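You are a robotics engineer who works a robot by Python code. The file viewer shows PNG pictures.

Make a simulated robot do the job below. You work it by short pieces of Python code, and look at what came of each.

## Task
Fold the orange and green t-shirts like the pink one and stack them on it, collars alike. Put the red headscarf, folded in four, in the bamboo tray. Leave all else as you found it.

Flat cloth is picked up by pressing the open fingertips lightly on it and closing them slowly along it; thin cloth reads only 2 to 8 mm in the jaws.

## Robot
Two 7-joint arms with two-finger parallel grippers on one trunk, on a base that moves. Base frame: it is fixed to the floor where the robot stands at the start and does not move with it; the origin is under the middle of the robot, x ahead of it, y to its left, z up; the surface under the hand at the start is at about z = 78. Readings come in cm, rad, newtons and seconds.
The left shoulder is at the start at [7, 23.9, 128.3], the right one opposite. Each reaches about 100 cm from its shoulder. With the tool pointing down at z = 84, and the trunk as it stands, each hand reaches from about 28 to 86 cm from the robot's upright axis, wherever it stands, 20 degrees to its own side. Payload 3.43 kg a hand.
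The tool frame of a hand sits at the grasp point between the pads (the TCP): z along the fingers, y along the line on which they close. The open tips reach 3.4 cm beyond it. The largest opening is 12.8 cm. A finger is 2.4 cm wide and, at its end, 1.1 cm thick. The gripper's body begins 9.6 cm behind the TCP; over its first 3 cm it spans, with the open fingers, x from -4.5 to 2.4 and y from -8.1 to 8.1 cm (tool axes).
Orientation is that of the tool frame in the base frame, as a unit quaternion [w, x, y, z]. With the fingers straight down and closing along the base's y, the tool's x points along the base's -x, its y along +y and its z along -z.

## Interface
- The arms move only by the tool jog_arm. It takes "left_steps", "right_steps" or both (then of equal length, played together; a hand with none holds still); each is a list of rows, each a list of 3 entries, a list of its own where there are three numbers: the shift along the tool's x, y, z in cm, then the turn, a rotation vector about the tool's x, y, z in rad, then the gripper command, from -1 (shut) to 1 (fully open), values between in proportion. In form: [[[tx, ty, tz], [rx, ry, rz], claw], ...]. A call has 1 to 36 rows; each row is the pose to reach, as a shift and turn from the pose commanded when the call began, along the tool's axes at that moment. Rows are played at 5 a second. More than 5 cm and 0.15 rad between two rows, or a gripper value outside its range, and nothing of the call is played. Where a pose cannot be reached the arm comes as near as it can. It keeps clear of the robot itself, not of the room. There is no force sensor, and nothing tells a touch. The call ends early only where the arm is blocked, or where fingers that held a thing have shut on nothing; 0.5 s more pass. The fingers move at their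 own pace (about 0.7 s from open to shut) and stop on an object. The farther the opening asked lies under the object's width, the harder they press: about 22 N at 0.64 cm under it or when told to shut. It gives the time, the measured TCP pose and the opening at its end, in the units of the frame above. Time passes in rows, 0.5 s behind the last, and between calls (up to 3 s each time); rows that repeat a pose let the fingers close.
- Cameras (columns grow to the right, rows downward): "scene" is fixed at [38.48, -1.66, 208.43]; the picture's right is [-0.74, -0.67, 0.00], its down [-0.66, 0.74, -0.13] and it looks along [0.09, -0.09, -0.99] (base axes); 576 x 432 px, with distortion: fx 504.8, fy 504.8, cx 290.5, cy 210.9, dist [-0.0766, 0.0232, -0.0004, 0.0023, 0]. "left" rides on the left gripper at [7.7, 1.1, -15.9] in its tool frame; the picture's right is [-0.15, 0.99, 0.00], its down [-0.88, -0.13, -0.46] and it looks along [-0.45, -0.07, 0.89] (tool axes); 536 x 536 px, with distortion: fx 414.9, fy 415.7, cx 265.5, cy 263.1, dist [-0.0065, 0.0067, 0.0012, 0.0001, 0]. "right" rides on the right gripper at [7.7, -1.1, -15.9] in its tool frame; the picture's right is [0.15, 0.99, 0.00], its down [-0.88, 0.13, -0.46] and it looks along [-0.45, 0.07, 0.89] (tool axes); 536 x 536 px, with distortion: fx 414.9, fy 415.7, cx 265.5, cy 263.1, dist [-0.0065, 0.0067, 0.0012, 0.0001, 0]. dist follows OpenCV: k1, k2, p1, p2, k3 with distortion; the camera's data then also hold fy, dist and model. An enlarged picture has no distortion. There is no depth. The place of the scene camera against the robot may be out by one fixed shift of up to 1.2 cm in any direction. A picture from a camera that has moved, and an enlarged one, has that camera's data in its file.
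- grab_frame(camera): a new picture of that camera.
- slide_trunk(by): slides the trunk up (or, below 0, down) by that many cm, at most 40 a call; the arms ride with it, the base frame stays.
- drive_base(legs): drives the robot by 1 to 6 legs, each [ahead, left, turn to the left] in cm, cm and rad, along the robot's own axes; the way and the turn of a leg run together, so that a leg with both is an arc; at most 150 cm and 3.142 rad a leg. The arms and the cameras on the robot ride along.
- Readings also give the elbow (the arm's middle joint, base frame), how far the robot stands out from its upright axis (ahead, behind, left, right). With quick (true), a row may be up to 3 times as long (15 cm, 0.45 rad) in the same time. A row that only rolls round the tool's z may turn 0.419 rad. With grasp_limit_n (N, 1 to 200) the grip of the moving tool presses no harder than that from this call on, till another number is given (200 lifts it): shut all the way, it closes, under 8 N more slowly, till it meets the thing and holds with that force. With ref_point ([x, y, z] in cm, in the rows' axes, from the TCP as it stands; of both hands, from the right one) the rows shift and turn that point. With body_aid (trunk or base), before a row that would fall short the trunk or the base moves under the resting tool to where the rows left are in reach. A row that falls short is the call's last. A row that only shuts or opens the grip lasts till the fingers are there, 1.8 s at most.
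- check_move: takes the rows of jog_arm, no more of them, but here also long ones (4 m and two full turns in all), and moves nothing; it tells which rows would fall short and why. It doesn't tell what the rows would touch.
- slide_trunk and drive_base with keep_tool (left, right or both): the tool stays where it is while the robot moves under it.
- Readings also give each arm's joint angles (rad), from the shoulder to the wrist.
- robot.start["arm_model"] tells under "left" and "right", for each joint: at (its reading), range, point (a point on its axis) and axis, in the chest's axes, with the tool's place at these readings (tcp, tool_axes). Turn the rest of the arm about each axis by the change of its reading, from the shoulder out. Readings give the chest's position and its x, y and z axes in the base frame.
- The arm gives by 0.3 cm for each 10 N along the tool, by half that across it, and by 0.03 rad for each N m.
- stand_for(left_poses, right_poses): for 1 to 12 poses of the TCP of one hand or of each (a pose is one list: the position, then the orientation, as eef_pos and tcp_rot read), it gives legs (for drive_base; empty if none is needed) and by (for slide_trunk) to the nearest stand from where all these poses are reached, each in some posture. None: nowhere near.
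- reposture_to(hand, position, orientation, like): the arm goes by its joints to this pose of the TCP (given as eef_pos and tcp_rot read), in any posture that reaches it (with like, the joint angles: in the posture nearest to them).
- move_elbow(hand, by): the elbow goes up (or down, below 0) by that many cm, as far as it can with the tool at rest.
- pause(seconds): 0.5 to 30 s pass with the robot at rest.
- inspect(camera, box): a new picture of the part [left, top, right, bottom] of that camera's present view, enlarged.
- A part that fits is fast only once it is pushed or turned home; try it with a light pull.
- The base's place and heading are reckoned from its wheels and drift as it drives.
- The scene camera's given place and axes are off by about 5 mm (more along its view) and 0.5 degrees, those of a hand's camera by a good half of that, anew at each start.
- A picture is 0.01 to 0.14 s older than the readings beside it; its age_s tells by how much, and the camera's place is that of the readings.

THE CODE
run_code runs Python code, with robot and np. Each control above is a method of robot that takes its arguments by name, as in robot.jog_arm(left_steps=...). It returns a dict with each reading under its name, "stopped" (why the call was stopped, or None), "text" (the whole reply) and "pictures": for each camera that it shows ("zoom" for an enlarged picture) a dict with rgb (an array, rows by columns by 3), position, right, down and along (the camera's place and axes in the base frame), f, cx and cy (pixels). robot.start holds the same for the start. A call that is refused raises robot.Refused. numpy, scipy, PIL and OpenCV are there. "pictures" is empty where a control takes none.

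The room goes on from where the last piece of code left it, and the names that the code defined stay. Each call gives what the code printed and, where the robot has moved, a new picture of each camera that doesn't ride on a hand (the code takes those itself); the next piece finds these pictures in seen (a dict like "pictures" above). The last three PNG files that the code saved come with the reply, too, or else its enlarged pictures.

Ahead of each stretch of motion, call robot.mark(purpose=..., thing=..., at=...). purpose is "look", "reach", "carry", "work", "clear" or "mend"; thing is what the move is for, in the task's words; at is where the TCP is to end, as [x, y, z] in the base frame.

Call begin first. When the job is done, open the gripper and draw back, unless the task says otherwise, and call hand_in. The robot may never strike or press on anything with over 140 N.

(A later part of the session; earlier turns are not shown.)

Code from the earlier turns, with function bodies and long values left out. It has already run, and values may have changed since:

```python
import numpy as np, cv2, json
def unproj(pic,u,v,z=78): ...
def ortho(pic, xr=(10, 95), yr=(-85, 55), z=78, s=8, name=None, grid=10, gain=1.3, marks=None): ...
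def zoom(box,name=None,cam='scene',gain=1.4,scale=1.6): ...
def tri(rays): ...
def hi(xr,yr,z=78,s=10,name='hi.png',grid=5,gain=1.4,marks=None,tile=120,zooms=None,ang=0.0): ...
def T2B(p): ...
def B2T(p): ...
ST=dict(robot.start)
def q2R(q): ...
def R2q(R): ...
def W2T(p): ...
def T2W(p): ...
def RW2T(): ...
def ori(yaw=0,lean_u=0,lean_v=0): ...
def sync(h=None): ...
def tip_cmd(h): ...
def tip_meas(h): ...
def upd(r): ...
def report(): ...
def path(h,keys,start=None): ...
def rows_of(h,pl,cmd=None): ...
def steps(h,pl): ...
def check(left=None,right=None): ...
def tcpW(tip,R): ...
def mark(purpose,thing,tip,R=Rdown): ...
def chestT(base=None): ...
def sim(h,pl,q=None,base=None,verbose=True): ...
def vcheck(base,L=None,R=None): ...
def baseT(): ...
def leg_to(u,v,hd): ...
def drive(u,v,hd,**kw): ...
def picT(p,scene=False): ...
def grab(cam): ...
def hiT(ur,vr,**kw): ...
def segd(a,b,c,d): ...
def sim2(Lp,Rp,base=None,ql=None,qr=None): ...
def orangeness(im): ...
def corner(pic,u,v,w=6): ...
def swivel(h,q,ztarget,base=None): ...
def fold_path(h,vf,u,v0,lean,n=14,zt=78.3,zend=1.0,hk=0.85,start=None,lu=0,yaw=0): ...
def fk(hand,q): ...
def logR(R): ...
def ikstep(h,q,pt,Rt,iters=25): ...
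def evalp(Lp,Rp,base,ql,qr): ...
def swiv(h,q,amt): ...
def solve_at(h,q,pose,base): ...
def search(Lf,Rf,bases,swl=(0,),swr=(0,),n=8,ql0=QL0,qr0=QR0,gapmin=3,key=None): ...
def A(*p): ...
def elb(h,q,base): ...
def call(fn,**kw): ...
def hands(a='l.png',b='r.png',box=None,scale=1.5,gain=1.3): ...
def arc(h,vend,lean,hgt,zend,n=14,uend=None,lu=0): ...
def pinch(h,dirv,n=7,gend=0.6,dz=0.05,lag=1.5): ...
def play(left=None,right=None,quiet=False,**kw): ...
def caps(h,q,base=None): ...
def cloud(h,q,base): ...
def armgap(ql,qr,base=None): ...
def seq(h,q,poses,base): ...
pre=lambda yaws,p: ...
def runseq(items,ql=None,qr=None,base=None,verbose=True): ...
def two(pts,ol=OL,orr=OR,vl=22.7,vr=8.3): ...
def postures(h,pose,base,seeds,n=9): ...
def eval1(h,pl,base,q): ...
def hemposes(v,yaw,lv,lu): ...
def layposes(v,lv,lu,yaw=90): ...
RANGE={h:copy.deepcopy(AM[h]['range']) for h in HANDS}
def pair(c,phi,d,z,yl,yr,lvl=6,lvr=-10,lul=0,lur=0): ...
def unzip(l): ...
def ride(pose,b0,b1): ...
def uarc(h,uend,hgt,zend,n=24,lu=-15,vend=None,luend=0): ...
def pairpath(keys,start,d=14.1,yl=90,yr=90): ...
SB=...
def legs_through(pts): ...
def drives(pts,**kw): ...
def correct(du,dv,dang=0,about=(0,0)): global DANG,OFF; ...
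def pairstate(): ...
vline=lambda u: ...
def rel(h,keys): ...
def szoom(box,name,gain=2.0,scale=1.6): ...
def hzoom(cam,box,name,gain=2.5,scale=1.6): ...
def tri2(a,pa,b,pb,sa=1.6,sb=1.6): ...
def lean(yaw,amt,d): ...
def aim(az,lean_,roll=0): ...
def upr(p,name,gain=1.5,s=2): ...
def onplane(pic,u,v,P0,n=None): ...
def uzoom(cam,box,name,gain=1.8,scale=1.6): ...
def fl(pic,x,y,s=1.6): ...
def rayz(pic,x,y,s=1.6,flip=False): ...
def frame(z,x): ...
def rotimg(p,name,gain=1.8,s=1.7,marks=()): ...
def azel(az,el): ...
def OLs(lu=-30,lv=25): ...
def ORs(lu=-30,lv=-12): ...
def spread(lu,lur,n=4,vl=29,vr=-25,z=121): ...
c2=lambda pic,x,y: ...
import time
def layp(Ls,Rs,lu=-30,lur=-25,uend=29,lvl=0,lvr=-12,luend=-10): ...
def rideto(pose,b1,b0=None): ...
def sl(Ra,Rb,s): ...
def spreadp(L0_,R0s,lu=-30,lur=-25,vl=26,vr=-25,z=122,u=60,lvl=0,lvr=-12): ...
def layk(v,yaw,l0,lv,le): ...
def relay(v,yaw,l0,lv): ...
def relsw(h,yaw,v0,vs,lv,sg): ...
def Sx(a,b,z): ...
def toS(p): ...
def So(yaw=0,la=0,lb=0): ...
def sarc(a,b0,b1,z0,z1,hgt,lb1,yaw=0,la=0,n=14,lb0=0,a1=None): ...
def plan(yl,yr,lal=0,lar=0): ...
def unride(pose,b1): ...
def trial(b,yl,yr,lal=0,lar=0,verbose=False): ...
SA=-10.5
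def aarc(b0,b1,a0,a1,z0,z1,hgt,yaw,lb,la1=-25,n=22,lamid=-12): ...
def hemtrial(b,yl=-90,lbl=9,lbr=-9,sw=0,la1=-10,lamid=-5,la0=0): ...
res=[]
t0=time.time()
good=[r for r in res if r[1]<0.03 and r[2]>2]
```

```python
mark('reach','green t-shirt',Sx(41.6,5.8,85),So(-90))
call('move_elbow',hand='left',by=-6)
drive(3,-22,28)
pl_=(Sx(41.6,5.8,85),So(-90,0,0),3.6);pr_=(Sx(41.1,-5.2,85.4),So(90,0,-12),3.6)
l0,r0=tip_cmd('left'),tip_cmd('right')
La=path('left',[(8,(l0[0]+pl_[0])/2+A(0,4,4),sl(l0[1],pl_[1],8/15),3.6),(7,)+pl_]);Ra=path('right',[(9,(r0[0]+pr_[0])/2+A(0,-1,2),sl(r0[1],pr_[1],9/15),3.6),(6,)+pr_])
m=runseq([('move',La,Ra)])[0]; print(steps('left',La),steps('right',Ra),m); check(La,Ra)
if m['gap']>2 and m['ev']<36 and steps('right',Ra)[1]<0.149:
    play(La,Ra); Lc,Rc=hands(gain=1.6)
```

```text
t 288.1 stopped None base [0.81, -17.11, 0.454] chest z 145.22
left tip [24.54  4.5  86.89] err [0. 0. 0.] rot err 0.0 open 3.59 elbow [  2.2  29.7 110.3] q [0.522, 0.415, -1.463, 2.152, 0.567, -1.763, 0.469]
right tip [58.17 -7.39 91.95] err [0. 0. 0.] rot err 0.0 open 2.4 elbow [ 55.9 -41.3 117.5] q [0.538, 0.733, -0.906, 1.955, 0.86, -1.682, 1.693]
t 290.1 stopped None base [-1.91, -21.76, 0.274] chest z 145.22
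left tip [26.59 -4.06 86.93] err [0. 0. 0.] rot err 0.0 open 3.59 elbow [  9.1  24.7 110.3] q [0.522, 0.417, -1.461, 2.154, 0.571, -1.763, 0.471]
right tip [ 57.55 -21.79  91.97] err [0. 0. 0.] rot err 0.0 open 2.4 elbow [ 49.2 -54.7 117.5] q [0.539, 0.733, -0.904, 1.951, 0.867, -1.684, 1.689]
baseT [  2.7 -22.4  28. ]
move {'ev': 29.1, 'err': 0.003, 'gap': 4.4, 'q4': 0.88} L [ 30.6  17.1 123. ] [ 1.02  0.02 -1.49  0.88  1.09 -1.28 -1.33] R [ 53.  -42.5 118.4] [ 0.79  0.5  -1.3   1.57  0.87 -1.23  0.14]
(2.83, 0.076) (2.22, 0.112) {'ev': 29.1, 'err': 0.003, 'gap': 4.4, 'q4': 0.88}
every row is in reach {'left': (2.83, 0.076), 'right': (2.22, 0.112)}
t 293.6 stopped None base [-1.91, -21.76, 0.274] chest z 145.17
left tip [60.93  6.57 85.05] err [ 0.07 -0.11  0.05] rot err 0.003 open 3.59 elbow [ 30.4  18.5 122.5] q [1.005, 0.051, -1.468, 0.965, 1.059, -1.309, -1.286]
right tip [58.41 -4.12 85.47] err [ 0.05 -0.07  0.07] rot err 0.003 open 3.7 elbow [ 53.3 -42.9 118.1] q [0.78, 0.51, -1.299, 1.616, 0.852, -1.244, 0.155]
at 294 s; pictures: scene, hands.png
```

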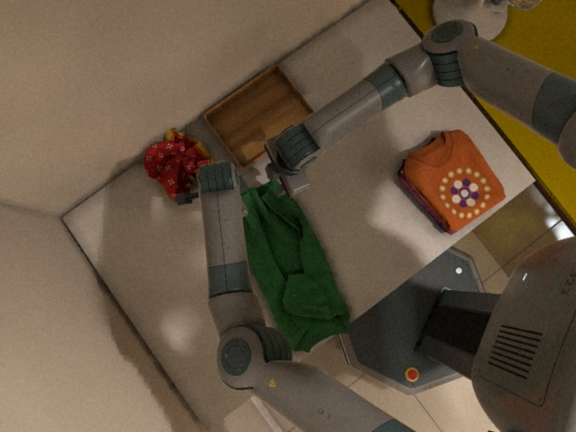

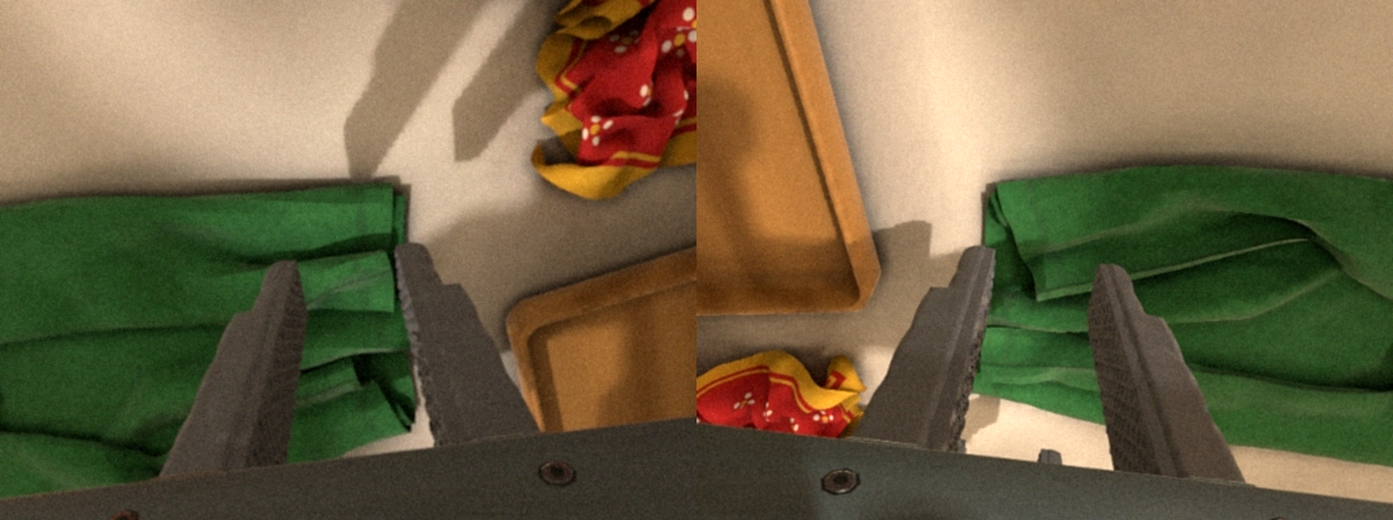

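```python
ortho(Lc,(48,68),(-10,14),z=78.8,s=30,name='a.png',grid=2,gain=2.2)
ortho(Rc,(48,68),(-10,14),z=78.8,s=30,name='b.png',grid=2,gain=2.2)
for nm,p in (('Lcorner flap',unproj(Lc,392/1.3,185/1.3,79.0)),('L body',unproj(Lc,406/1.3,196/1.3,78.4)),('Lflap end',unproj(Lc,392/1.3,311/1.3,79.2)),('Rcorner(L cam)',unproj(Lc,408/1.3,430/1.3,78.6)),('Rcorner',unproj(Rc,(997-696.8)/1.3,184/1.3,78.9)),('Rflap end',unproj(Rc,(1038-696.8)/1.3,299/1.3,79.4))): print(nm,p,toS(p))
```

```text
Lcorner flap [63.93  8.64 79.  ] [44.26  8.3 ]
L body [64.43  7.8  78.4 ] [44.9   7.56]
Lflap end [62.12  2.65 79.2 ] [43.57  2.07]
Rcorner(L cam) [60.79 -5.25 78.6 ] [43.7  -5.94]
Rcorner [60.58 -5.89 78.9 ] [43.61 -6.6 ]
Rflap end [58.93  0.23 79.4 ] [40.88 -0.89]
at 294 s; pictures: a.png, b.png
```

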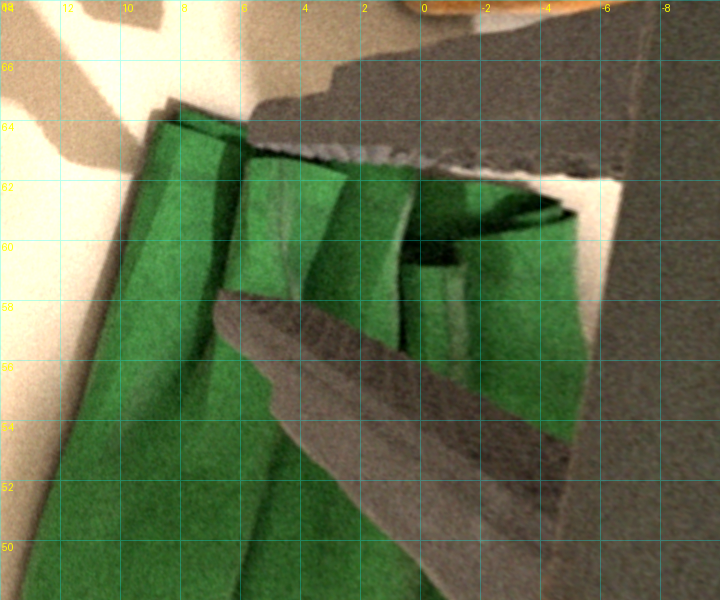

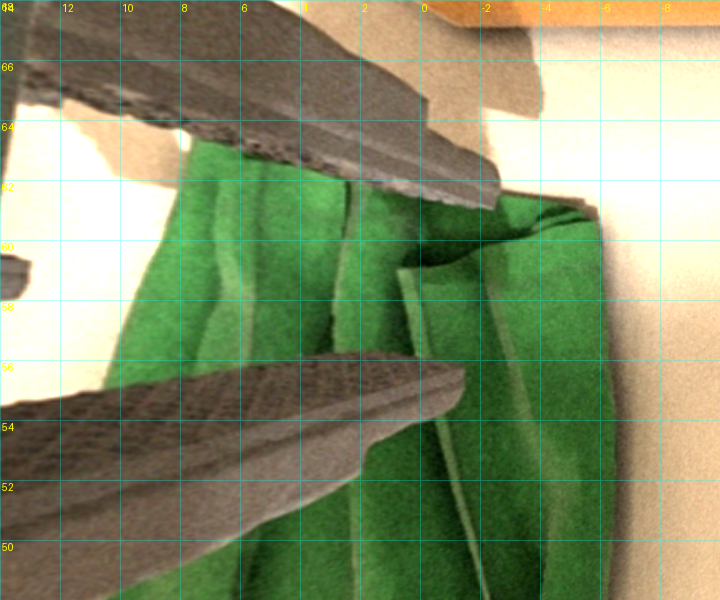

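```python
adir=A(np.cos(np.radians(SA)),np.sin(np.radians(SA)))
Lp=path('left',[(3,Sx(41.9,6.3,80.5),None,3.6),(3,Sx(41.9,6.3,78.08),None,3.6),(1,None,None,3.6)])
Rp=path('right',[(3,Sx(40.9,-4.7,80.8),None,3.6),(3,Sx(40.9,-4.7,78.3),None,3.6),(1,None,None,3.6)])
mark('reach','green t-shirt',Sx(41.9,6.3,78.1),So(-90))
play(Lp,Rp)
mark('work','green t-shirt',Sx(38,7.3,84),So(-90))
play(pinch('left',-adir,n=6,gend=0.8),pinch('right',-adir,n=6,gend=0.8))
Lc,Rc=hands(gain=1.6)
```

```text
t 295.7 stopped None base [-1.91, -21.76, 0.272] chest z 145.18
left tip [61.34  7.02 78.42] err [ 0.09 -0.09  0.34] rot err 0.004 open 3.59 elbow [ 31.1  13.  120.4] q [0.939, -0.072, -1.459, 0.637, 1.045, -1.161, -1.456]
right tip [58.26 -3.55 78.61] err [ 0.   -0.02  0.31] rot err 0.004 open 3.59 elbow [ 51.1 -40.8 115.5] q [0.717, 0.438, -1.314, 1.421, 0.815, -1.114, 0.079]
t 303.0 stopped None base [-1.91, -21.75, 0.274] chest z 145.26
left tip [59.93  7.26 78.42] err [ 0.06 -0.11  0.29] rot err 0.004 open 0.38 elbow [ 30.1  15.4 120.1] q [0.937, -0.009, -1.499, 0.759, 1.056, -1.168, -1.386]
right tip [56.91 -3.26 78.63] err [0.03 0.01 0.28] rot err 0.005 open 0.35 elbow [ 50.6 -41.  115.2] q [0.702, 0.436, -1.319, 1.454, 0.784, -1.124, 0.115]
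at 303 s; pictures: scene, hands.png
```

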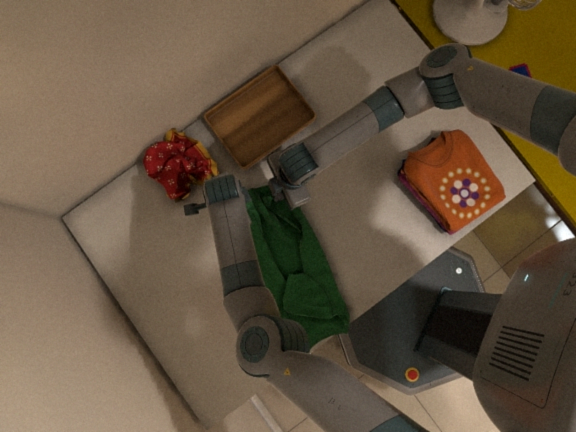

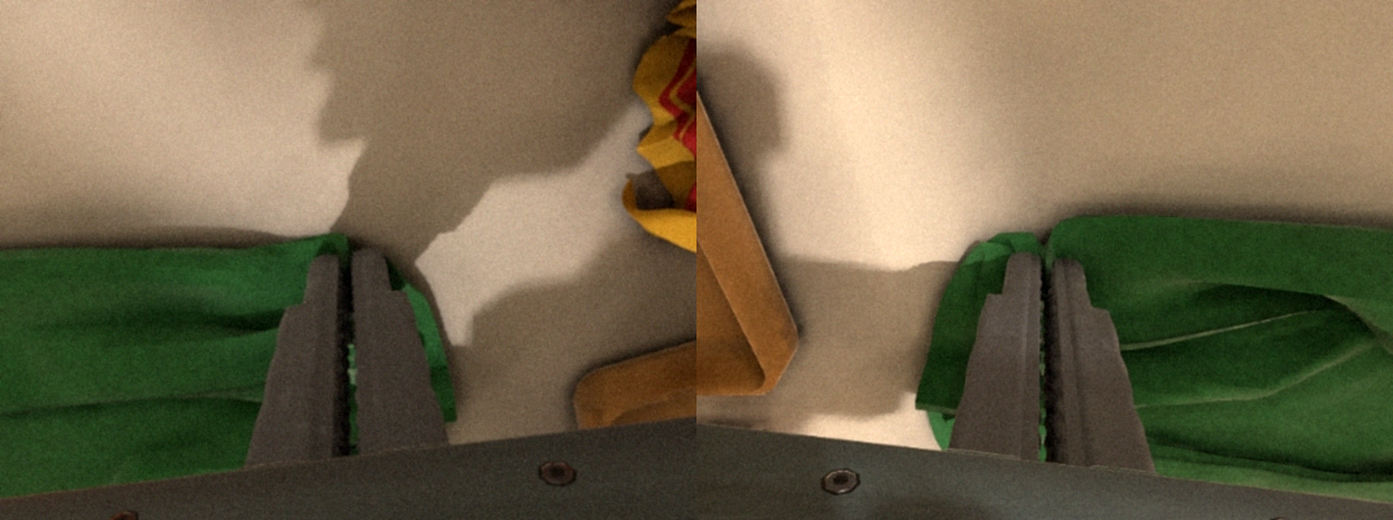

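```python
pL,pR=toS(tip_cmd('left')[0]),toS(tip_cmd('right')[0]); print(pL,pR)
LA=aarc(6.3,7.3,pL[0],7.4,78.13,81.2,14.5,-90,0,0,24,-10);RA=aarc(-4.7,-6.9,pR[0],6.6,78.35,81.4,14.5,90,-12,0,24,-10)
runseq([('move',LA[:12],RA[:12]),('move',LA[12:],RA[12:])]); print(steps('left',LA))
mark('work','green t-shirt',Sx(7.4,7.3,81.2),So(-90))
play(LA[:12],RA[:12]); Lc,Rc=hands(gain=1.6); hiT((15,60),(-16,26),s=20,gain=2.2,z=80)
```

```text
[40.5  6.3] [39.5 -4.7]
move {'ev': 35.2, 'err': 0.003, 'gap': 4.4, 'q4': 0.76} L [ 14.6  35.2 124.5] [ 0.97  0.59 -1.48  1.92  0.92 -1.37 -0.9 ] R [ 49.2 -37.1 114.4] [ 0.71  0.33 -1.41  2.11  0.51 -1.76  0.64]
move {'ev': 37.7, 'err': 0.003, 'gap': 7.6, 'q4': 1.85} L [  4.9  36.2 120.7] [ 0.75  0.75 -1.62  1.93  0.77 -1.26 -0.91] R [ 41.8 -33.1 109.3] [ 0.57  0.17 -1.68  1.85  0.4  -1.47  0.83]
(2.42, 0.02)
t 306.7 stopped None base [-1.91, -21.75, 0.274] chest z 145.15
left tip [43.69 11.33 94.2 ] err [-0.09 -0.03  0.03] rot err 0.003 open 0.35 elbow [ 15.1  35.8 124.4] q [0.97, 0.597, -1.485, 1.962, 0.899, -1.391, -0.869]
right tip [40.26 -2.48 94.44] err [-0.05 -0.04  0.06] rot err 0.004 open 0.3 elbow [ 49.5 -37.  114.1] q [0.712, 0.339, -1.421, 2.142, 0.508, -1.778, 0.663]
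at 307 s; pictures: scene, hands.png, hi.png
```

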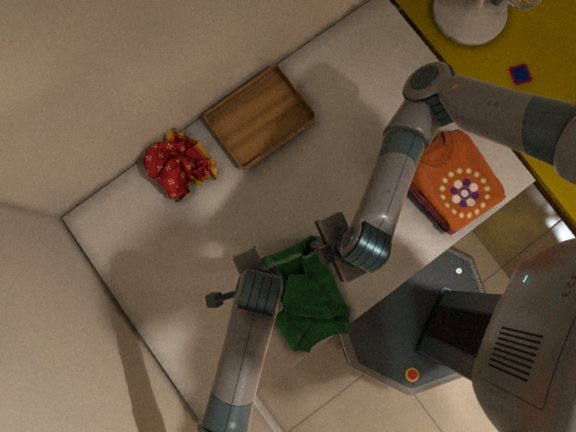

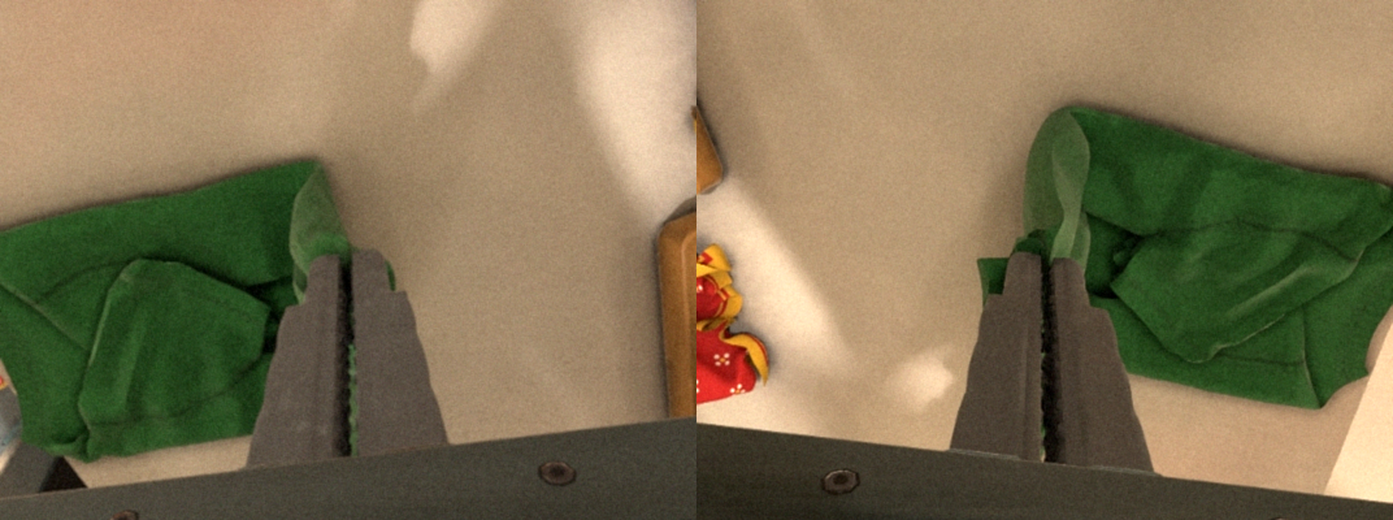

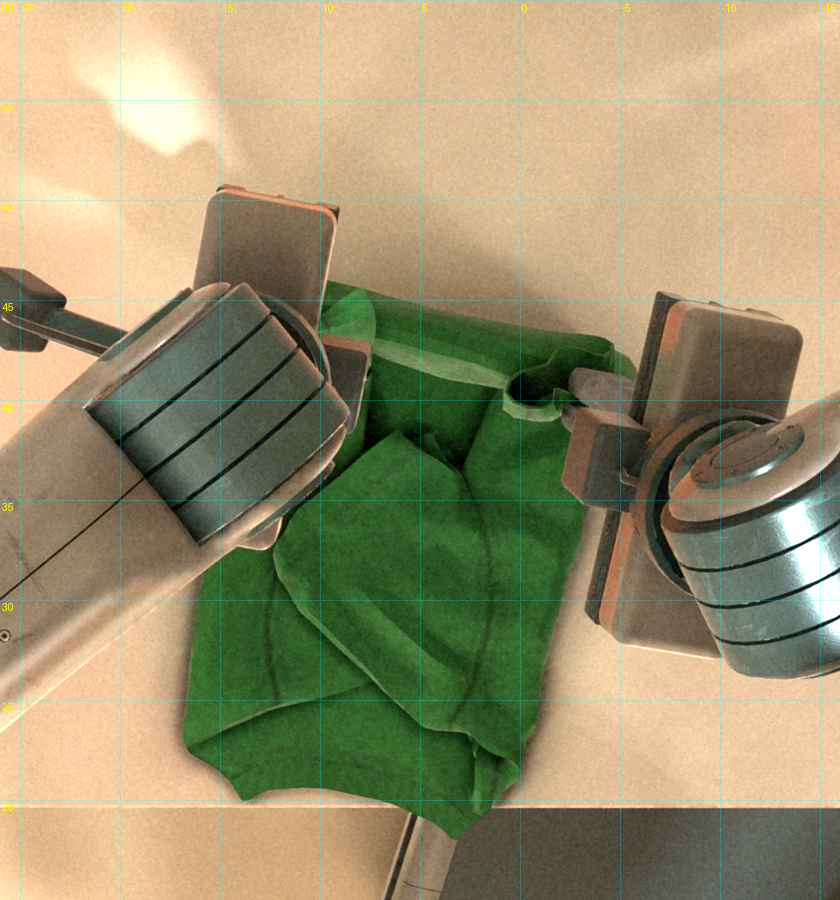

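```python
call('move_elbow',hand='left',by=-7)
l0,r0=tip_cmd('left'),tip_cmd('right')
m=runseq([('move',LA[12:],RA[12:])])[0]
if m['ev']<37:
    play(LA[12:],RA[12:]); Lc,Rc=hands(gain=1.6); hiT((15,50),(-12,24),s=26,gain=2.4,z=80)
```

```text
t 307.9 stopped None base [-1.91, -21.75, 0.272] chest z 145.21
left tip [43.7  11.35 94.25] err [0. 0. 0.] rot err 0.0 open 0.35 elbow [ 11.7  31.9 117.2] q [0.714, 0.539, -1.136, 1.96, 0.787, -1.597, -1.054]
right tip [40.26 -2.51 94.45] err [0. 0. 0.] rot err 0.0 open 0.3 elbow [ 49.6 -37.1 114.1] q [0.712, 0.339, -1.421, 2.142, 0.506, -1.777, 0.661]
move {'ev': 34.0, 'err': 0.003, 'gap': 7.6, 'q4': 1.85} L [ -0.1  32.6 115.3] [ 0.48  0.72 -1.23  1.93  0.69 -1.43 -1.11] R [ 41.7 -33.2 109.1] [ 0.57  0.17 -1.67  1.85  0.4  -1.47  0.82]
t 311.6 stopped None base [-1.91, -21.75, 0.274] chest z 145.21
left tip [27.65 14.34 81.08] err [ 0.14 -0.04 -0.12] rot err 0.006 open 0.35 elbow [  0.2  33.1 115.3] q [0.473, 0.723, -1.246, 1.953, 0.672, -1.429, -1.086]
right tip [24.19  0.53 81.3 ] err [ 0.06 -0.03 -0.1 ] rot err 0.005 open 0.3 elbow [ 39.2 -34.8 107.2] q [0.471, 0.18, -1.58, 1.874, 0.33, -1.52, 0.731]
at 312 s; pictures: scene, hands.png, hi.png
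```

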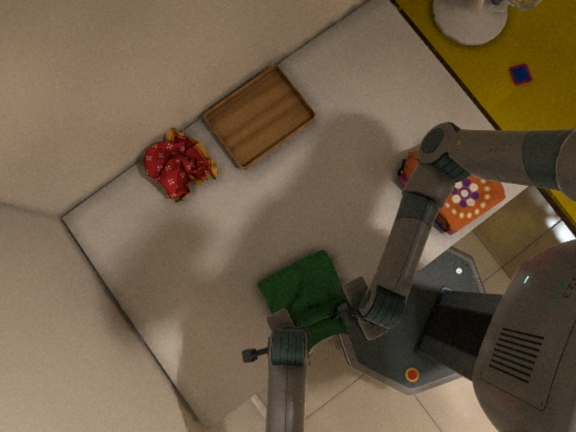

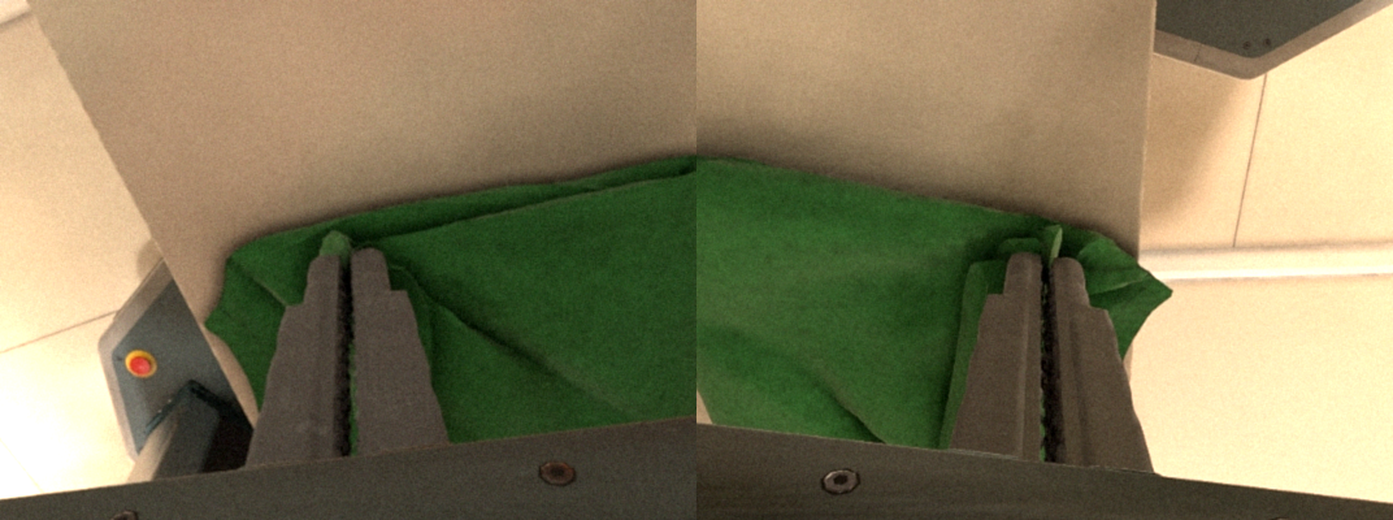

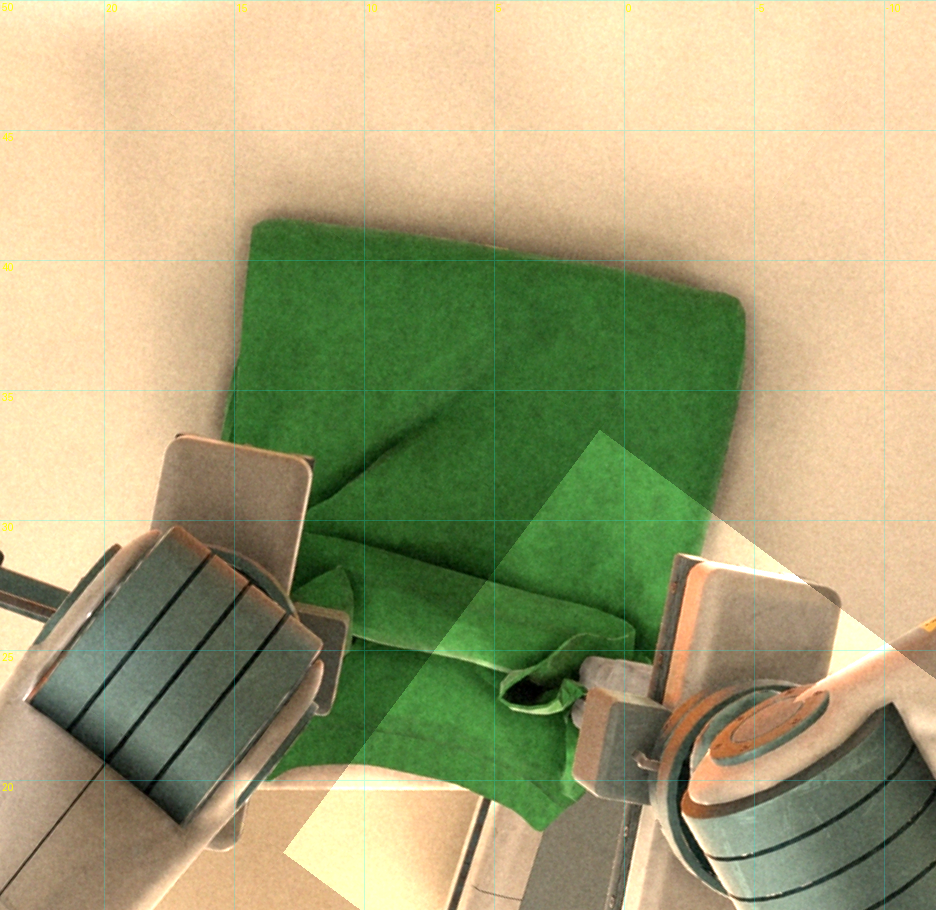

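```python
L2=path('left',[(3,Sx(9.6,7.4,83.5),None,0),(3,Sx(9.2,7.4,81.0),None,0),(4,Sx(8.6,7.4,81.4),None,2.6),(4,Sx(7.6,7.4,88),None,3.2)])
R2=path('right',[(3,Sx(8.6,-7.0,83.7),None,0),(3,Sx(8.1,-7.0,81.2),None,0),(4,Sx(7.5,-7.0,81.6),None,2.6),(4,Sx(6.5,-7.6,88),None,3.2)])
print(runseq([('move',L2,R2)])[0])
mark('clear','green t-shirt',Sx(7.6,7.4,88),So(-90))
play(L2,R2); Lc,Rc=hands(gain=1.6); hiT((15,50),(-12,24),s=26,gain=2.4,z=80)
```

```text
move {'ev': 34.5, 'err': 0.003, 'gap': 7.7, 'q4': 1.85} L [  0.6  34.5 117.5] [ 0.55  0.76 -1.2   2.09  0.77 -1.57 -1.05] R [ 40.5 -33.9 108.3] [ 0.52  0.17 -1.54  2.03  0.4  -1.69  0.76]
{'ev': 34.5, 'err': 0.003, 'gap': 7.7, 'q4': 1.85}
t 314.9 stopped None base [-1.91, -21.75, 0.272] chest z 145.24
left tip [27.82 14.39 87.93] err [ 0.1  -0.05 -0.07] rot err 0.011 open 3.21 elbow [  0.6  34.7 117.1] q [0.522, 0.757, -1.19, 2.115, 0.749, -1.573, -1.038]
right tip [23.96 -0.14 87.92] err [ 0.05 -0.03 -0.08] rot err 0.005 open 3.21 elbow [ 40.8 -33.7 108.2] q [0.52, 0.175, -1.559, 2.051, 0.386, -1.693, 0.787]
at 315 s; pictures: scene, hands.png, hi.png
```

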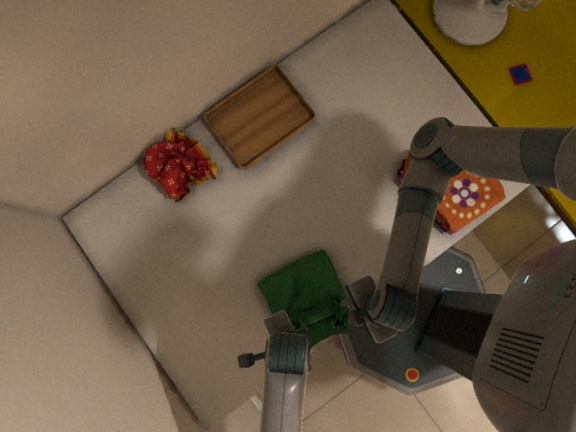

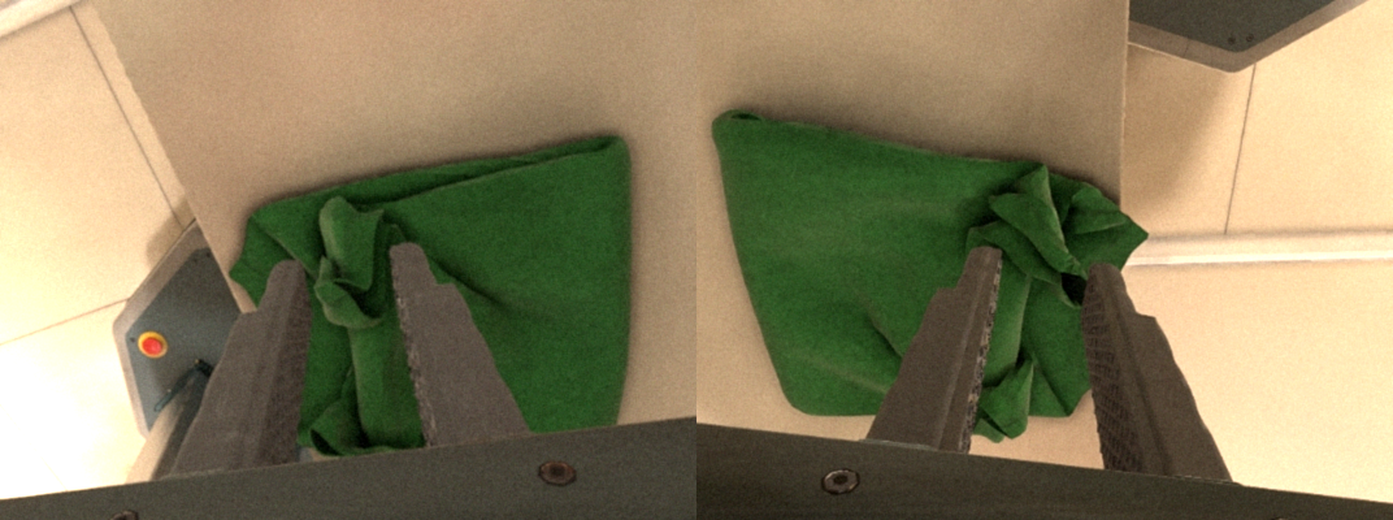

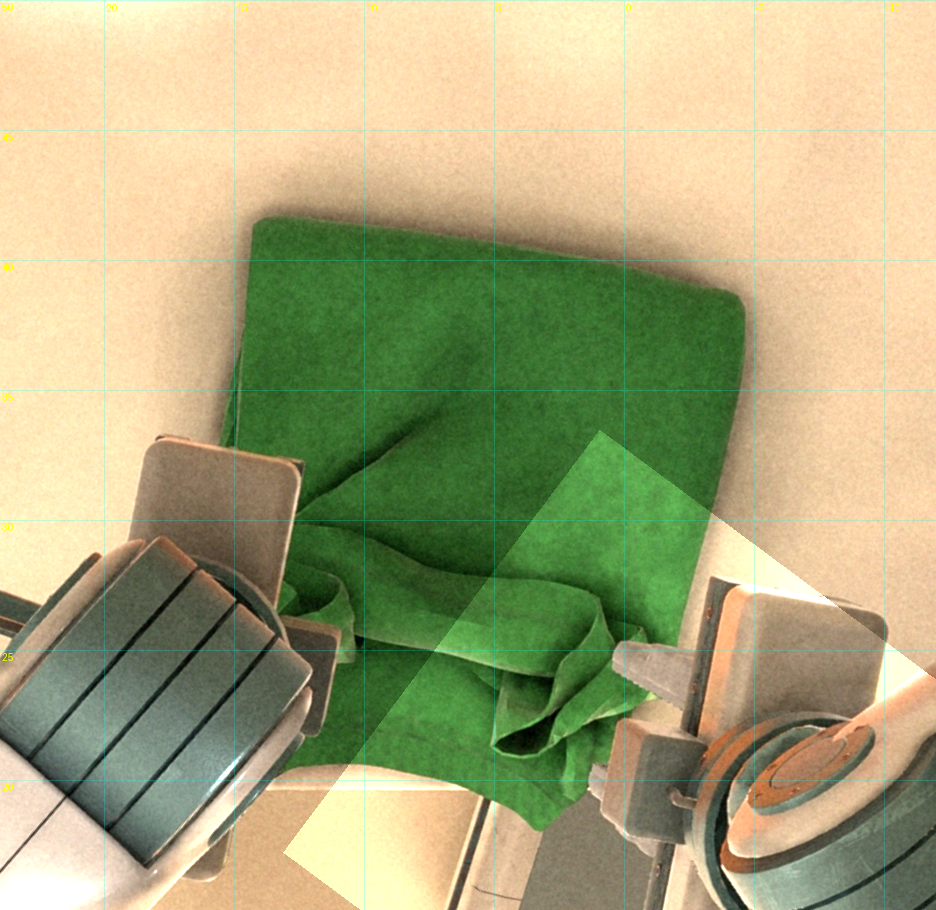

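```python
lp=tip_cmd('left')+(3.2,)
for yaw,lu,lv in ((90,0,0),(90,0,-10),(93,10,0),(45,0,0),(0,0,0)):
    Rp=path('right',[(5,A(30,-15,96),sl(tip_cmd('right')[1],ori(yaw,lu,lv),0.5),6),(5,A(33,-33,95),ori(yaw,lu,lv),9),(3,A(33,-36,84),None,9),(3,A(33,-41,92),None,9),(3,A(33,-46,84),None,9),(3,A(33,-46,92),None,9)])
    E,err,q4,qs=eval1('right',Rp,baseT()+(145.2,),ST['right_joint angles']); qs=np.array(qs)
    print(yaw,lu,lv,round(err,3),E[9],E[12],E[-4],qs.min(0),qs.max(0)); check(right=Rp)
```

```text
90 0 0 0.371 [ 59.74 -49.8  133.24] [ 54.51 -56.39 126.05] [ 47.62 -69.22 130.16] [ 0.55  0.22 -2.33  2.13  0.27 -1.75  0.22] [ 1.32  1.32 -1.52  2.23  0.95 -0.78  1.04]
right hand would fall short: row 7, 8, 9, 10, 11, 12, 16, 22, 23 (row 7: joint 4 at its end (1 is at the shoulder); short by 4.3 cm and 0.035 rad; the last pose is in reach with the trunk moved by -55.0 cm; with body_aid the robot looks for a place from which the rows are in reach) {'right': (5.27, 0.028)}
90 0 -10 0.38 [ 54.68 -62.07 133.26] [ 48.76 -65.7  126.48] [ 43.65 -73.72 132.8 ] [ 0.5   0.23 -2.29  2.14  0.1  -1.73  0.24] [ 1.27  1.48 -1.53  2.25  0.8  -0.51  1.04]
right hand would fall short: row 6, 7, 8, 9, 10, 11, 12, 16 (row 6: joint 4 at its end (1 is at the shoulder); short by 2.9 cm and 0.017 rad; another posture of the arm reaches the last pose; with body_aid the robot looks for a place from which the rows are in reach) {'right': (5.27, 0.019)}
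93 10 0 0.283 [ 59.34 -53.59 135.72] [ 55.43 -57.88 129.31] [ 49.92 -68.22 133.  ] [ 0.56  0.23 -2.33  2.13  0.48 -1.73  0.03] [ 1.35  1.31 -1.51  2.26  1.13 -0.8   0.87]
right hand would fall short: row 7, 8, 9, 10 (row 7: joint 4 at its end (1 is at the shoulder); short by 0.7 cm and 0.0 rad; another posture of the arm reaches the last pose; with body_aid the robot looks for a place from which the rows are in reach) {'right': (5.27, 0.037)}
45 0 0 0.37 [ 39.79 -61.6  113.86] [ 48.67 -62.62 122.8 ] [ 47.4  -69.4  130.11] [ 0.18  0.22 -2.17  2.13  0.28 -1.76  0.79] [ 0.98  1.33 -0.9   2.23  0.8  -0.78  1.31]
right hand would fall short: row 7, 8, 9, 10, 11, 12, 16, 22, 23 (row 7: joint 4 at its end (1 is at the shoulder); short by 4.4 cm and 0.07 rad; the last pose is in reach with the trunk moved by -55.0 cm; with body_aid the robot looks for a place from which the rows are in reach) {'right': (5.27, 0.064)}
0 0 0 0.37 [ 59.74 -49.81 133.25] [ 54.51 -56.4  126.06] [ 47.62 -69.22 130.17] [ 0.63  0.22 -2.33  2.13  0.27 -1.73  1.02] [ 1.31  1.32 -1.61  2.23  0.94 -0.78  2.35]
right hand would fall short: row 6, 7, 8, 9, 10, 11, 12, 16, 22, 23 (row 6: joint 4 at its end (1 is at the shoulder); short by 0.5 cm and 0.017 rad; the last pose is in reach with the trunk moved by -55.0 cm; with body_aid the robot looks for a place from which the rows are in reach) {'right': (5.27, 0.14)}
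at 315 s; pictures: scene
```

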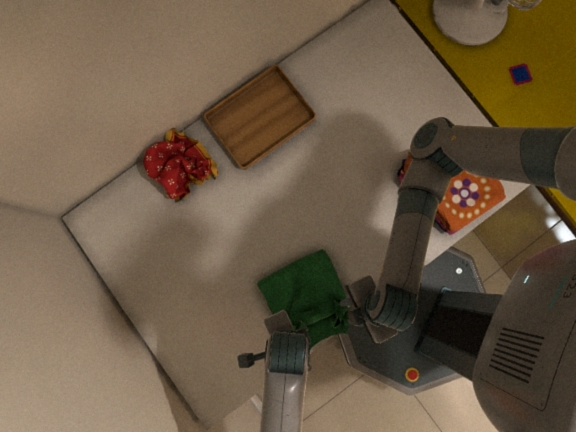

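```python
def pp(c,phi,z,lu=0,d=14.6,lvl=3,lvr=-3,g=0):
    l,r=pair(c,phi,d,z,-90,90,lvl,lvr,lu,lu); return l[:2]+(g,),r[:2]+(g,)
pickL,pickR=pp((38.9,5.0),-9.3,79); upL,upR=pp((30,5),-9.3,112)
res=[];t0=time.time()
for bu in (-12,-6,0):
  for bv in (-21,-15,-9):
    for hd in (-12,0,12):
        b=(bu,bv,hd)
        l0=rideto(tip_cmd('left'),b);r0=rideto(tip_cmd('right'),b)
        Rp=path('right',[(4,A(33,-33,95),ori(90),9),(2,A(33,-36,84),None,9),(2,A(33,-41,92),None,9),(2,A(33,-46,84),None,9),(2,A(33,-46,95),None,9),(5,pickR[0]+A(0,0,10),pickR[1],0),(2,)+pickR,(4,)+upR],start=r0)
        Lp=path('left',[(8,pickL[0]+A(0,0,10),pickL[1],0),(9,None,None,0),(2,)+pickL,(4,)+upL],start=l0)
        m,ql,qr=evalp(Lp,Rp,b+(145.2,),ST['left_joint angles'],ST['right_joint angles'])
        res.append((b,m,l0[0],r0[0],ql,qr))
for r in res:
    if r[1]['err']<0.05: print(*r)
print(time.time()-t0)
```

```text
(-12, -21, 12) {'ev': 39.7, 'err': 0.003, 'gap': 6.3, 'q4': 1.17} [22.14  7.55 88.  ] [14.48 -5.4  88.  ] [ 1.16  0.87 -1.23  2.13  1.4  -1.69 -0.74] [ 1.32  0.1  -1.49  1.93  1.33 -1.67  0.61]
(-12, -15, 12) {'ev': 42.2, 'err': 0.036, 'gap': 6.3, 'q4': 1.33} [22.14 13.55 88.  ] [14.48  0.6  88.  ] [ 1.15  0.73 -1.22  2.16  1.37 -1.74 -0.59] [ 1.27  0.22 -1.44  2.09  1.31 -1.72  0.62]
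0.9432101249694824
at 315 s; pictures: none, as the robot has not moved
```

```python
res=[];t0=time.time()
def stage(b,ch=145.2,lu=-25,uu=38):
    upL,upR=pp((uu,4),-9.3,110,lu)
    l0=rideto(tip_cmd('left'),b);r0=rideto(tip_cmd('right'),b)
    Rp=path('right',[(4,A(33,-33,93),ori(90),9),(2,A(33,-36,84),None,9),(2,A(33,-41,91),None,9),(2,A(33,-46,84),None,9),(2,A(33,-46,92),None,9)],start=r0)
    Lp=path('left',[(8,pickL[0]+A(0,0,10),pickL[1],0)],start=l0)
    m,ql,qr=evalp(Lp,Rp,b+(ch,),ST['left_joint angles'],ST['right_joint angles'])
    Rp2=path('right',[(5,pickR[0]+A(0,0,10),pickR[1],0),(2,)+pickR],start=Rp[-1]);Lp2=path('left',[(5,None,None,0),(2,)+pickL],start=Lp[-1])
    m2,ql,qr=evalp(Lp2,Rp2,b+(ch,),ql,qr)
    m3,ql,qr=evalp(path('left',[(5,)+upL],start=pickL),path('right',[(5,)+upR],start=pickR),b+(ch,),ql,qr)
    return m,m2,m3,ql,qr,upL,upR
for bu in (-16,-10,-4):
  for bv in (-22,-16):
    for hd in (-10,0,12):
        b=(bu,bv,hd); m,m2,m3,ql,qr,_,_=stage(b)
        print(b,[(x['ev'],x['err'],x['gap']) for x in (m,m2,m3)],ql,qr)
```

```text
(-16, -22, -10) [(33.1, 0.002, 10.3), (33.1, 0.81, 17.0), (40.0, 0.324, 13.4)] [ 0.26  1.31 -0.42  2.19  1.09 -1.24 -0.84] [ 1.41 -0.15 -1.74  1.69  1.04 -1.55  0.44]
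(-16, -22, 0) [(31.2, 0.003, 12.6), (30.8, 0.23, 8.3), (39.1, 0.123, 6.3)] [ 0.66  1.1  -0.77  2.21  0.98 -1.39 -0.81] [ 1.3  -0.15 -1.61  1.67  0.89 -1.72  0.38]
(-16, -22, 12) [(32.8, 0.002, 15.3), (27.3, 0.003, 6.3), (35.8, 0.002, 6.3)] [ 0.81  0.78 -0.87  2.06  0.94 -1.52 -0.95] [ 1.45  0.05 -1.75  1.84  1.02 -1.64  0.62]
(-16, -16, -10) [(36.2, 0.003, 11.6), (36.2, 0.454, 14.3), (42.6, 0.382, 7.2)] [ 0.37  1.07 -0.42  2.24  0.97 -1.52 -0.78] [ 1.36 -0.16 -1.68  1.74  0.93 -1.6   0.33]
(-16, -16, 0) [(35.4, 0.003, 14.0), (33.8, 0.003, 6.3), (41.5, 0.001, 6.3)] [ 0.7   0.95 -0.81  2.25  0.9  -1.53 -0.71] [ 1.32 -0.02 -1.62  1.84  0.9  -1.73  0.41]
(-16, -16, 12) [(38.4, 0.002, 16.8), (30.3, 0.002, 6.3), (38.3, 0.002, 6.3)] [ 0.83  0.66 -0.9   2.1   0.86 -1.61 -0.85] [ 1.44  0.19 -1.74  2.    0.99 -1.66  0.64]
(-10, -22, -10) [(35.7, 0.003, 11.3), (35.7, 0.332, 14.3), (40.6, 0.314, 13.8)] [-0.11  1.24 -0.    2.21  1.16 -1.31 -0.98] [ 1.16 -0.14 -1.56  1.9   0.75 -1.72  0.3 ]
(-10, -22, 0) [(33.8, 0.002, 13.3), (33.8, 0.077, 6.4), (40.0, 0.109, 6.3)] [ 0.39  1.05 -0.46  2.26  1.02 -1.5  -0.91] [ 1.34 -0.16 -1.68  1.84  0.94 -1.73  0.56]
(-10, -22, 12) [(33.0, 0.002, 15.8), (30.5, 0.002, 6.3), (38.0, 0.002, 6.3)] [ 0.74  0.88 -0.85  2.24  0.94 -1.52 -0.86] [ 1.41 -0.   -1.73  1.95  1.01 -1.75  0.75]
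(-10, -16, -10) [(38.8, 0.003, 12.5), (38.8, 0.168, 8.4), (43.0, 0.251, 6.3)] [ 0.16  0.85 -0.05  2.25  0.97 -1.76 -0.99] [ 1.36 -0.16 -1.71  1.91  0.93 -1.66  0.48]
(-10, -16, 0) [(36.6, 0.002, 14.7), (36.6, 0.002, 6.3), (40.9, 0.243, 6.3)] [ 0.49  0.77 -0.45  2.15  0.95 -1.76 -0.96] [ 1.4  -0.07 -1.74  1.97  0.98 -1.71  0.64]
(-10, -16, 12) [(38.6, 0.003, 17.2), (33.3, 0.002, 6.3), (39.1, 0.11, 6.3)] [ 0.67  0.6  -0.7   2.16  0.85 -1.77 -0.94] [ 1.42  0.12 -1.75  2.11  1.   -1.76  0.8 ]
(-4, -22, -10) [(37.8, 0.002, 12.0), (37.8, 0.368, 14.3), (40.6, 0.385, 13.9)] [-0.41  1.18  0.31  2.18  1.29 -1.3  -1.15] [ 1.18 -0.1  -1.63  2.04  0.78 -1.69  0.44]
(-4, -22, 0) [(36.2, 0.003, 14.0), (36.2, 0.012, 6.3), (40.2, 0.243, 6.3)] [ 0.14  0.82 -0.03  2.27  1.03 -1.76 -1.15] [ 1.34 -0.15 -1.71  1.98  0.95 -1.75  0.7 ]
(-4, -22, 12) [(33.4, 0.128, 16.2), (33.0, 0.002, 6.3), (37.1, 0.235, 6.3)] [ 0.51  0.72 -0.46  2.14  0.99 -1.76 -1.13] [ 1.49 -0.1  -1.83  2.04  1.1  -1.71  0.98]
(-4, -16, -10) [(40.9, 0.002, 13.4), (40.9, 0.063, 6.3), (42.9, 0.418, 6.3)] [ 0.03  0.86  0.08  2.23  1.09 -1.75 -1.08] [ 1.28 -0.16 -1.7   2.05  0.89 -1.76  0.57]
(-4, -16, 0) [(38.9, 0.002, 15.5), (38.9, 0.002, 6.3), (41.1, 0.406, 6.3)] [ 0.43  0.81 -0.39  2.14  1.06 -1.76 -1.  ] [ 1.49 -0.16 -1.84  2.08  1.05 -1.69  0.87]
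(-4, -16, 12) [(38.8, 0.124, 17.7), (35.8, 0.037, 6.3), (39.7, 0.247, 6.3)] [ 0.65  0.66 -0.7   2.18  0.95 -1.76 -0.92] [ 1.49  0.01 -1.85  2.21  1.07 -1.75  1.03]
at 315 s; pictures: none, as the robot has not moved
```

```python
P1=(-15,-22,12)
m,m2,m3,ql1,qr1,upL,upR=stage(P1); print(m,m2,m3)
def vline(u): return -41.35+(u-22)*0.062
def layseq(top=86.0,le=-35):
    K=[(42,top+25,-25),(41.5,top+21,-25),(37,top+15,-28),(30,top+8,-32),(24.5,top+3,le),(23.5,top+1.5,le)]
    return [pp((u,vline(u)),3.5,z,lu) for u,z,lu in K]
LS=layseq()
out=[]
for bu in (-15,-8,-2,3):
  for bv in (-22,-12,-4,4):
    for hd in (-15,-30,-45,-60):
        b=(bu,bv,hd)
        l0=rideto(upL,b,P1);r0=rideto(upR,b,P1)
        Lp=path('left',[(5,)+LS[0][0]]+[(2,)+k[0] for k in LS[1:]],start=l0);Rp=path('right',[(5,)+LS[0][1]]+[(2,)+k[1] for k in LS[1:]],start=r0)
        m,ql,qr=evalp(Lp,Rp,b+(145.2,),ql1,qr1)
        if m['err']<0.03 and m['gap']>2: print(b,m,l0[0],elb('right',qr,b+(145.2,)),ql,qr)
```

```text
{'ev': 32.8, 'err': 0.002, 'gap': 15.3, 'q4': 1.43} {'ev': 27.9, 'err': 0.003, 'gap': 6.3, 'q4': 1.04} {'ev': 36.2, 'err': 0.002, 'gap': 6.3, 'q4': 1.3}
(-15, -22, -15) {'ev': 15.4, 'err': 0.003, 'gap': 5.5, 'q4': 1.92} [ 48.35 -17.01 110.  ] [  1.9 -80.4 124.6] [ 1.04 -0.02 -2.21  1.92  0.45 -1.75  1.02] [ 0.92  0.78 -2.01  2.15 -0.05 -1.09  0.07]
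(-15, -12, -15) {'ev': 22.2, 'err': 0.002, 'gap': 5.5, 'q4': 1.66} [ 48.35  -7.01 110.  ] [ -5.5 -75.1 128.5] [ 0.92 -0.14 -2.02  1.66  0.42 -1.75  0.78] [ 0.88  1.01 -1.9   2.08 -0.01 -0.81 -0.07]
(-15, -12, -30) {'ev': 13.6, 'err': 0.003, 'gap': 4.7, 'q4': 1.72} [ 47.48 -23.58 110.  ] [-11.4 -72.8 125.7] [ 1.07 -0.01 -2.14  1.8   0.6  -1.74  1.13] [ 0.97  0.75 -1.88  1.95  0.22 -0.77 -0.35]
(-15, -12, -45) {'ev': 3.8, 'err': 0.003, 'gap': 3.7, 'q4': 1.46} [ 42.36 -39.35 110.  ] [-15.8 -69.1 124.3] [ 1.13  0.14 -2.23  1.94  0.69 -1.74  1.41] [ 1.03  0.48 -1.88  1.79  0.43 -0.71 -0.59]
(-15, -4, -30) {'ev': 18.8, 'err': 0.003, 'gap': 4.7, 'q4': 1.56} [ 47.48 -15.58 110.  ] [-15.2 -66.6 127.7] [ 0.97 -0.09 -1.95  1.56  0.53 -1.75  0.89] [ 0.97  0.86 -1.81  1.84  0.38 -0.59 -0.56]
(-15, -4, -45) {'ev': 9.1, 'err': 0.002, 'gap': 3.7, 'q4': 1.34} [ 42.36 -31.35 110.  ] [-18.6 -62.7 125.8] [ 1.07  0.09 -2.04  1.73  0.67 -1.75  1.17] [ 1.05  0.56 -1.83  1.67  0.65 -0.57 -0.86]
(-15, 4, -45) {'ev': 14.4, 'err': 0.002, 'gap': 3.7, 'q4': 1.17} [ 42.36 -23.35 110.  ] [-19.9 -55.7 127.1] [ 0.98  0.01 -1.84  1.47  0.57 -1.75  0.93] [ 1.07  0.61 -1.8   1.51  0.99 -0.46 -1.24]
(-8, -4, -45) {'ev': 8.3, 'err': 0.003, 'gap': 3.8, 'q4': 1.62} [ 49.36 -31.35 110.  ] [-17.5 -64.  126.6] [ 1.1  -0.08 -2.16  1.71  0.8  -1.75  1.36] [ 1.02  0.7  -1.87  1.83  0.5  -0.57 -0.77]
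(-8, 4, -45) {'ev': 13.7, 'err': 0.002, 'gap': 3.8, 'q4': 1.46} [ 49.36 -23.35 110.  ] [-18.8 -56.9 128.5] [ 1.03 -0.14 -1.99  1.46  0.72 -1.75  1.11] [ 1.07  0.75 -1.85  1.66  0.84 -0.43 -1.12]
(-8, 4, -60) {'ev': 3.0, 'err': 0.003, 'gap': 2.5, 'q4': 1.15} [ 40.32 -37.27 110.  ] [-21.  -51.7 126. ] [ 1.1   0.08 -2.04  1.64  0.83 -1.74  1.35] [ 1.09  0.44 -1.82  1.45  1.17 -0.49 -1.52]
(-2, 4, -60) {'ev': 2.0, 'err': 0.003, 'gap': 2.6, 'q4': 1.39} [ 46.32 -37.27 110.  ] [-20.  -52.6 127.6] [ 1.11 -0.06 -2.09  1.59  0.92 -1.75  1.44] [ 1.11  0.56 -1.89  1.58  1.09 -0.44 -1.44]
(3, 4, -60) {'ev': 1.1, 'err': 0.027, 'gap': 2.1, 'q4': 1.53} [ 51.32 -37.27 110.  ] [-19.1 -53.  128.9] [ 1.09 -0.16 -2.1   1.53  0.96 -1.76  1.48] [ 1.13  0.66 -1.95  1.67  1.03 -0.39 -1.41]
at 315 s; pictures: none, as the robot has not moved
```

```python
mark('reach','orange t-shirt',A(33,-36,93),ori(93))
drive(*P1)
r0=tip_cmd('right');l0=tip_cmd('left')
Rp=path('right',[(6,A(22,-19,96),sl(r0[1],ori(93),0.5),6),(7,A(33,-36,93.5),ori(93),9)])
Lp=path('left',[(13,pickL[0]+A(0,0,9),pickL[1],3.4)])
print(steps('right',Rp),runseq([('move',Lp,Rp)])[0])
play(Lp,Rp); Lc,Rc=hands(gain=1.4)
ZR=hzoom('right',[0,0,536,400],'a.png',gain=1.6)
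```

```text
t 317.2 stopped None base [-19.05, -16.97, -0.006] chest z 145.24
left tip [19.2   6.47 87.88] err [0. 0. 0.] rot err 0.0 open 3.21 elbow [ -1.5  33.5 117.1] q [0.522, 0.756, -1.19, 2.114, 0.75, -1.573, -1.04]
right tip [11.55 -6.43 87.88] err [0. 0. 0.] rot err 0.0 open 3.21 elbow [ 18.6 -43.3 108.2] q [0.52, 0.175, -1.559, 2.049, 0.386, -1.693, 0.785]
baseT [-15.  -21.4  12. ]
move {'ev': 33.2, 'err': 0.003, 'gap': 10.3, 'q4': 1.41} L [  9.9  27.9 118.9] [ 0.77  0.52 -1.05  1.41  0.95 -1.49 -1.22] R [ 25.3 -68.5 126.1] [ 0.86  0.87 -1.41  2.08  0.99 -1.46 -0.2 ]
(3.39, 0.046) {'ev': 33.2, 'err': 0.003, 'gap': 10.3, 'q4': 1.41}
t 321.2 stopped None base [-19.04, -16.97, -0.006] chest z 145.19
left tip [40.01 12.2  88.05] err [-0.07  0.    0.05] rot err 0.006 open 3.51 elbow [  9.8  28.3 119. ] q [0.768, 0.546, -1.052, 1.457, 0.955, -1.503, -1.199]
right tip [ 32.92 -36.03  93.52] err [-0.08 -0.03  0.02] rot err 0.003 open 9.02 elbow [ 25.5 -68.9 125.6] q [0.841, 0.871, -1.391, 2.119, 0.972, -1.473, -0.182]
at 321 s; pictures: scene, hands.png, a.png
```

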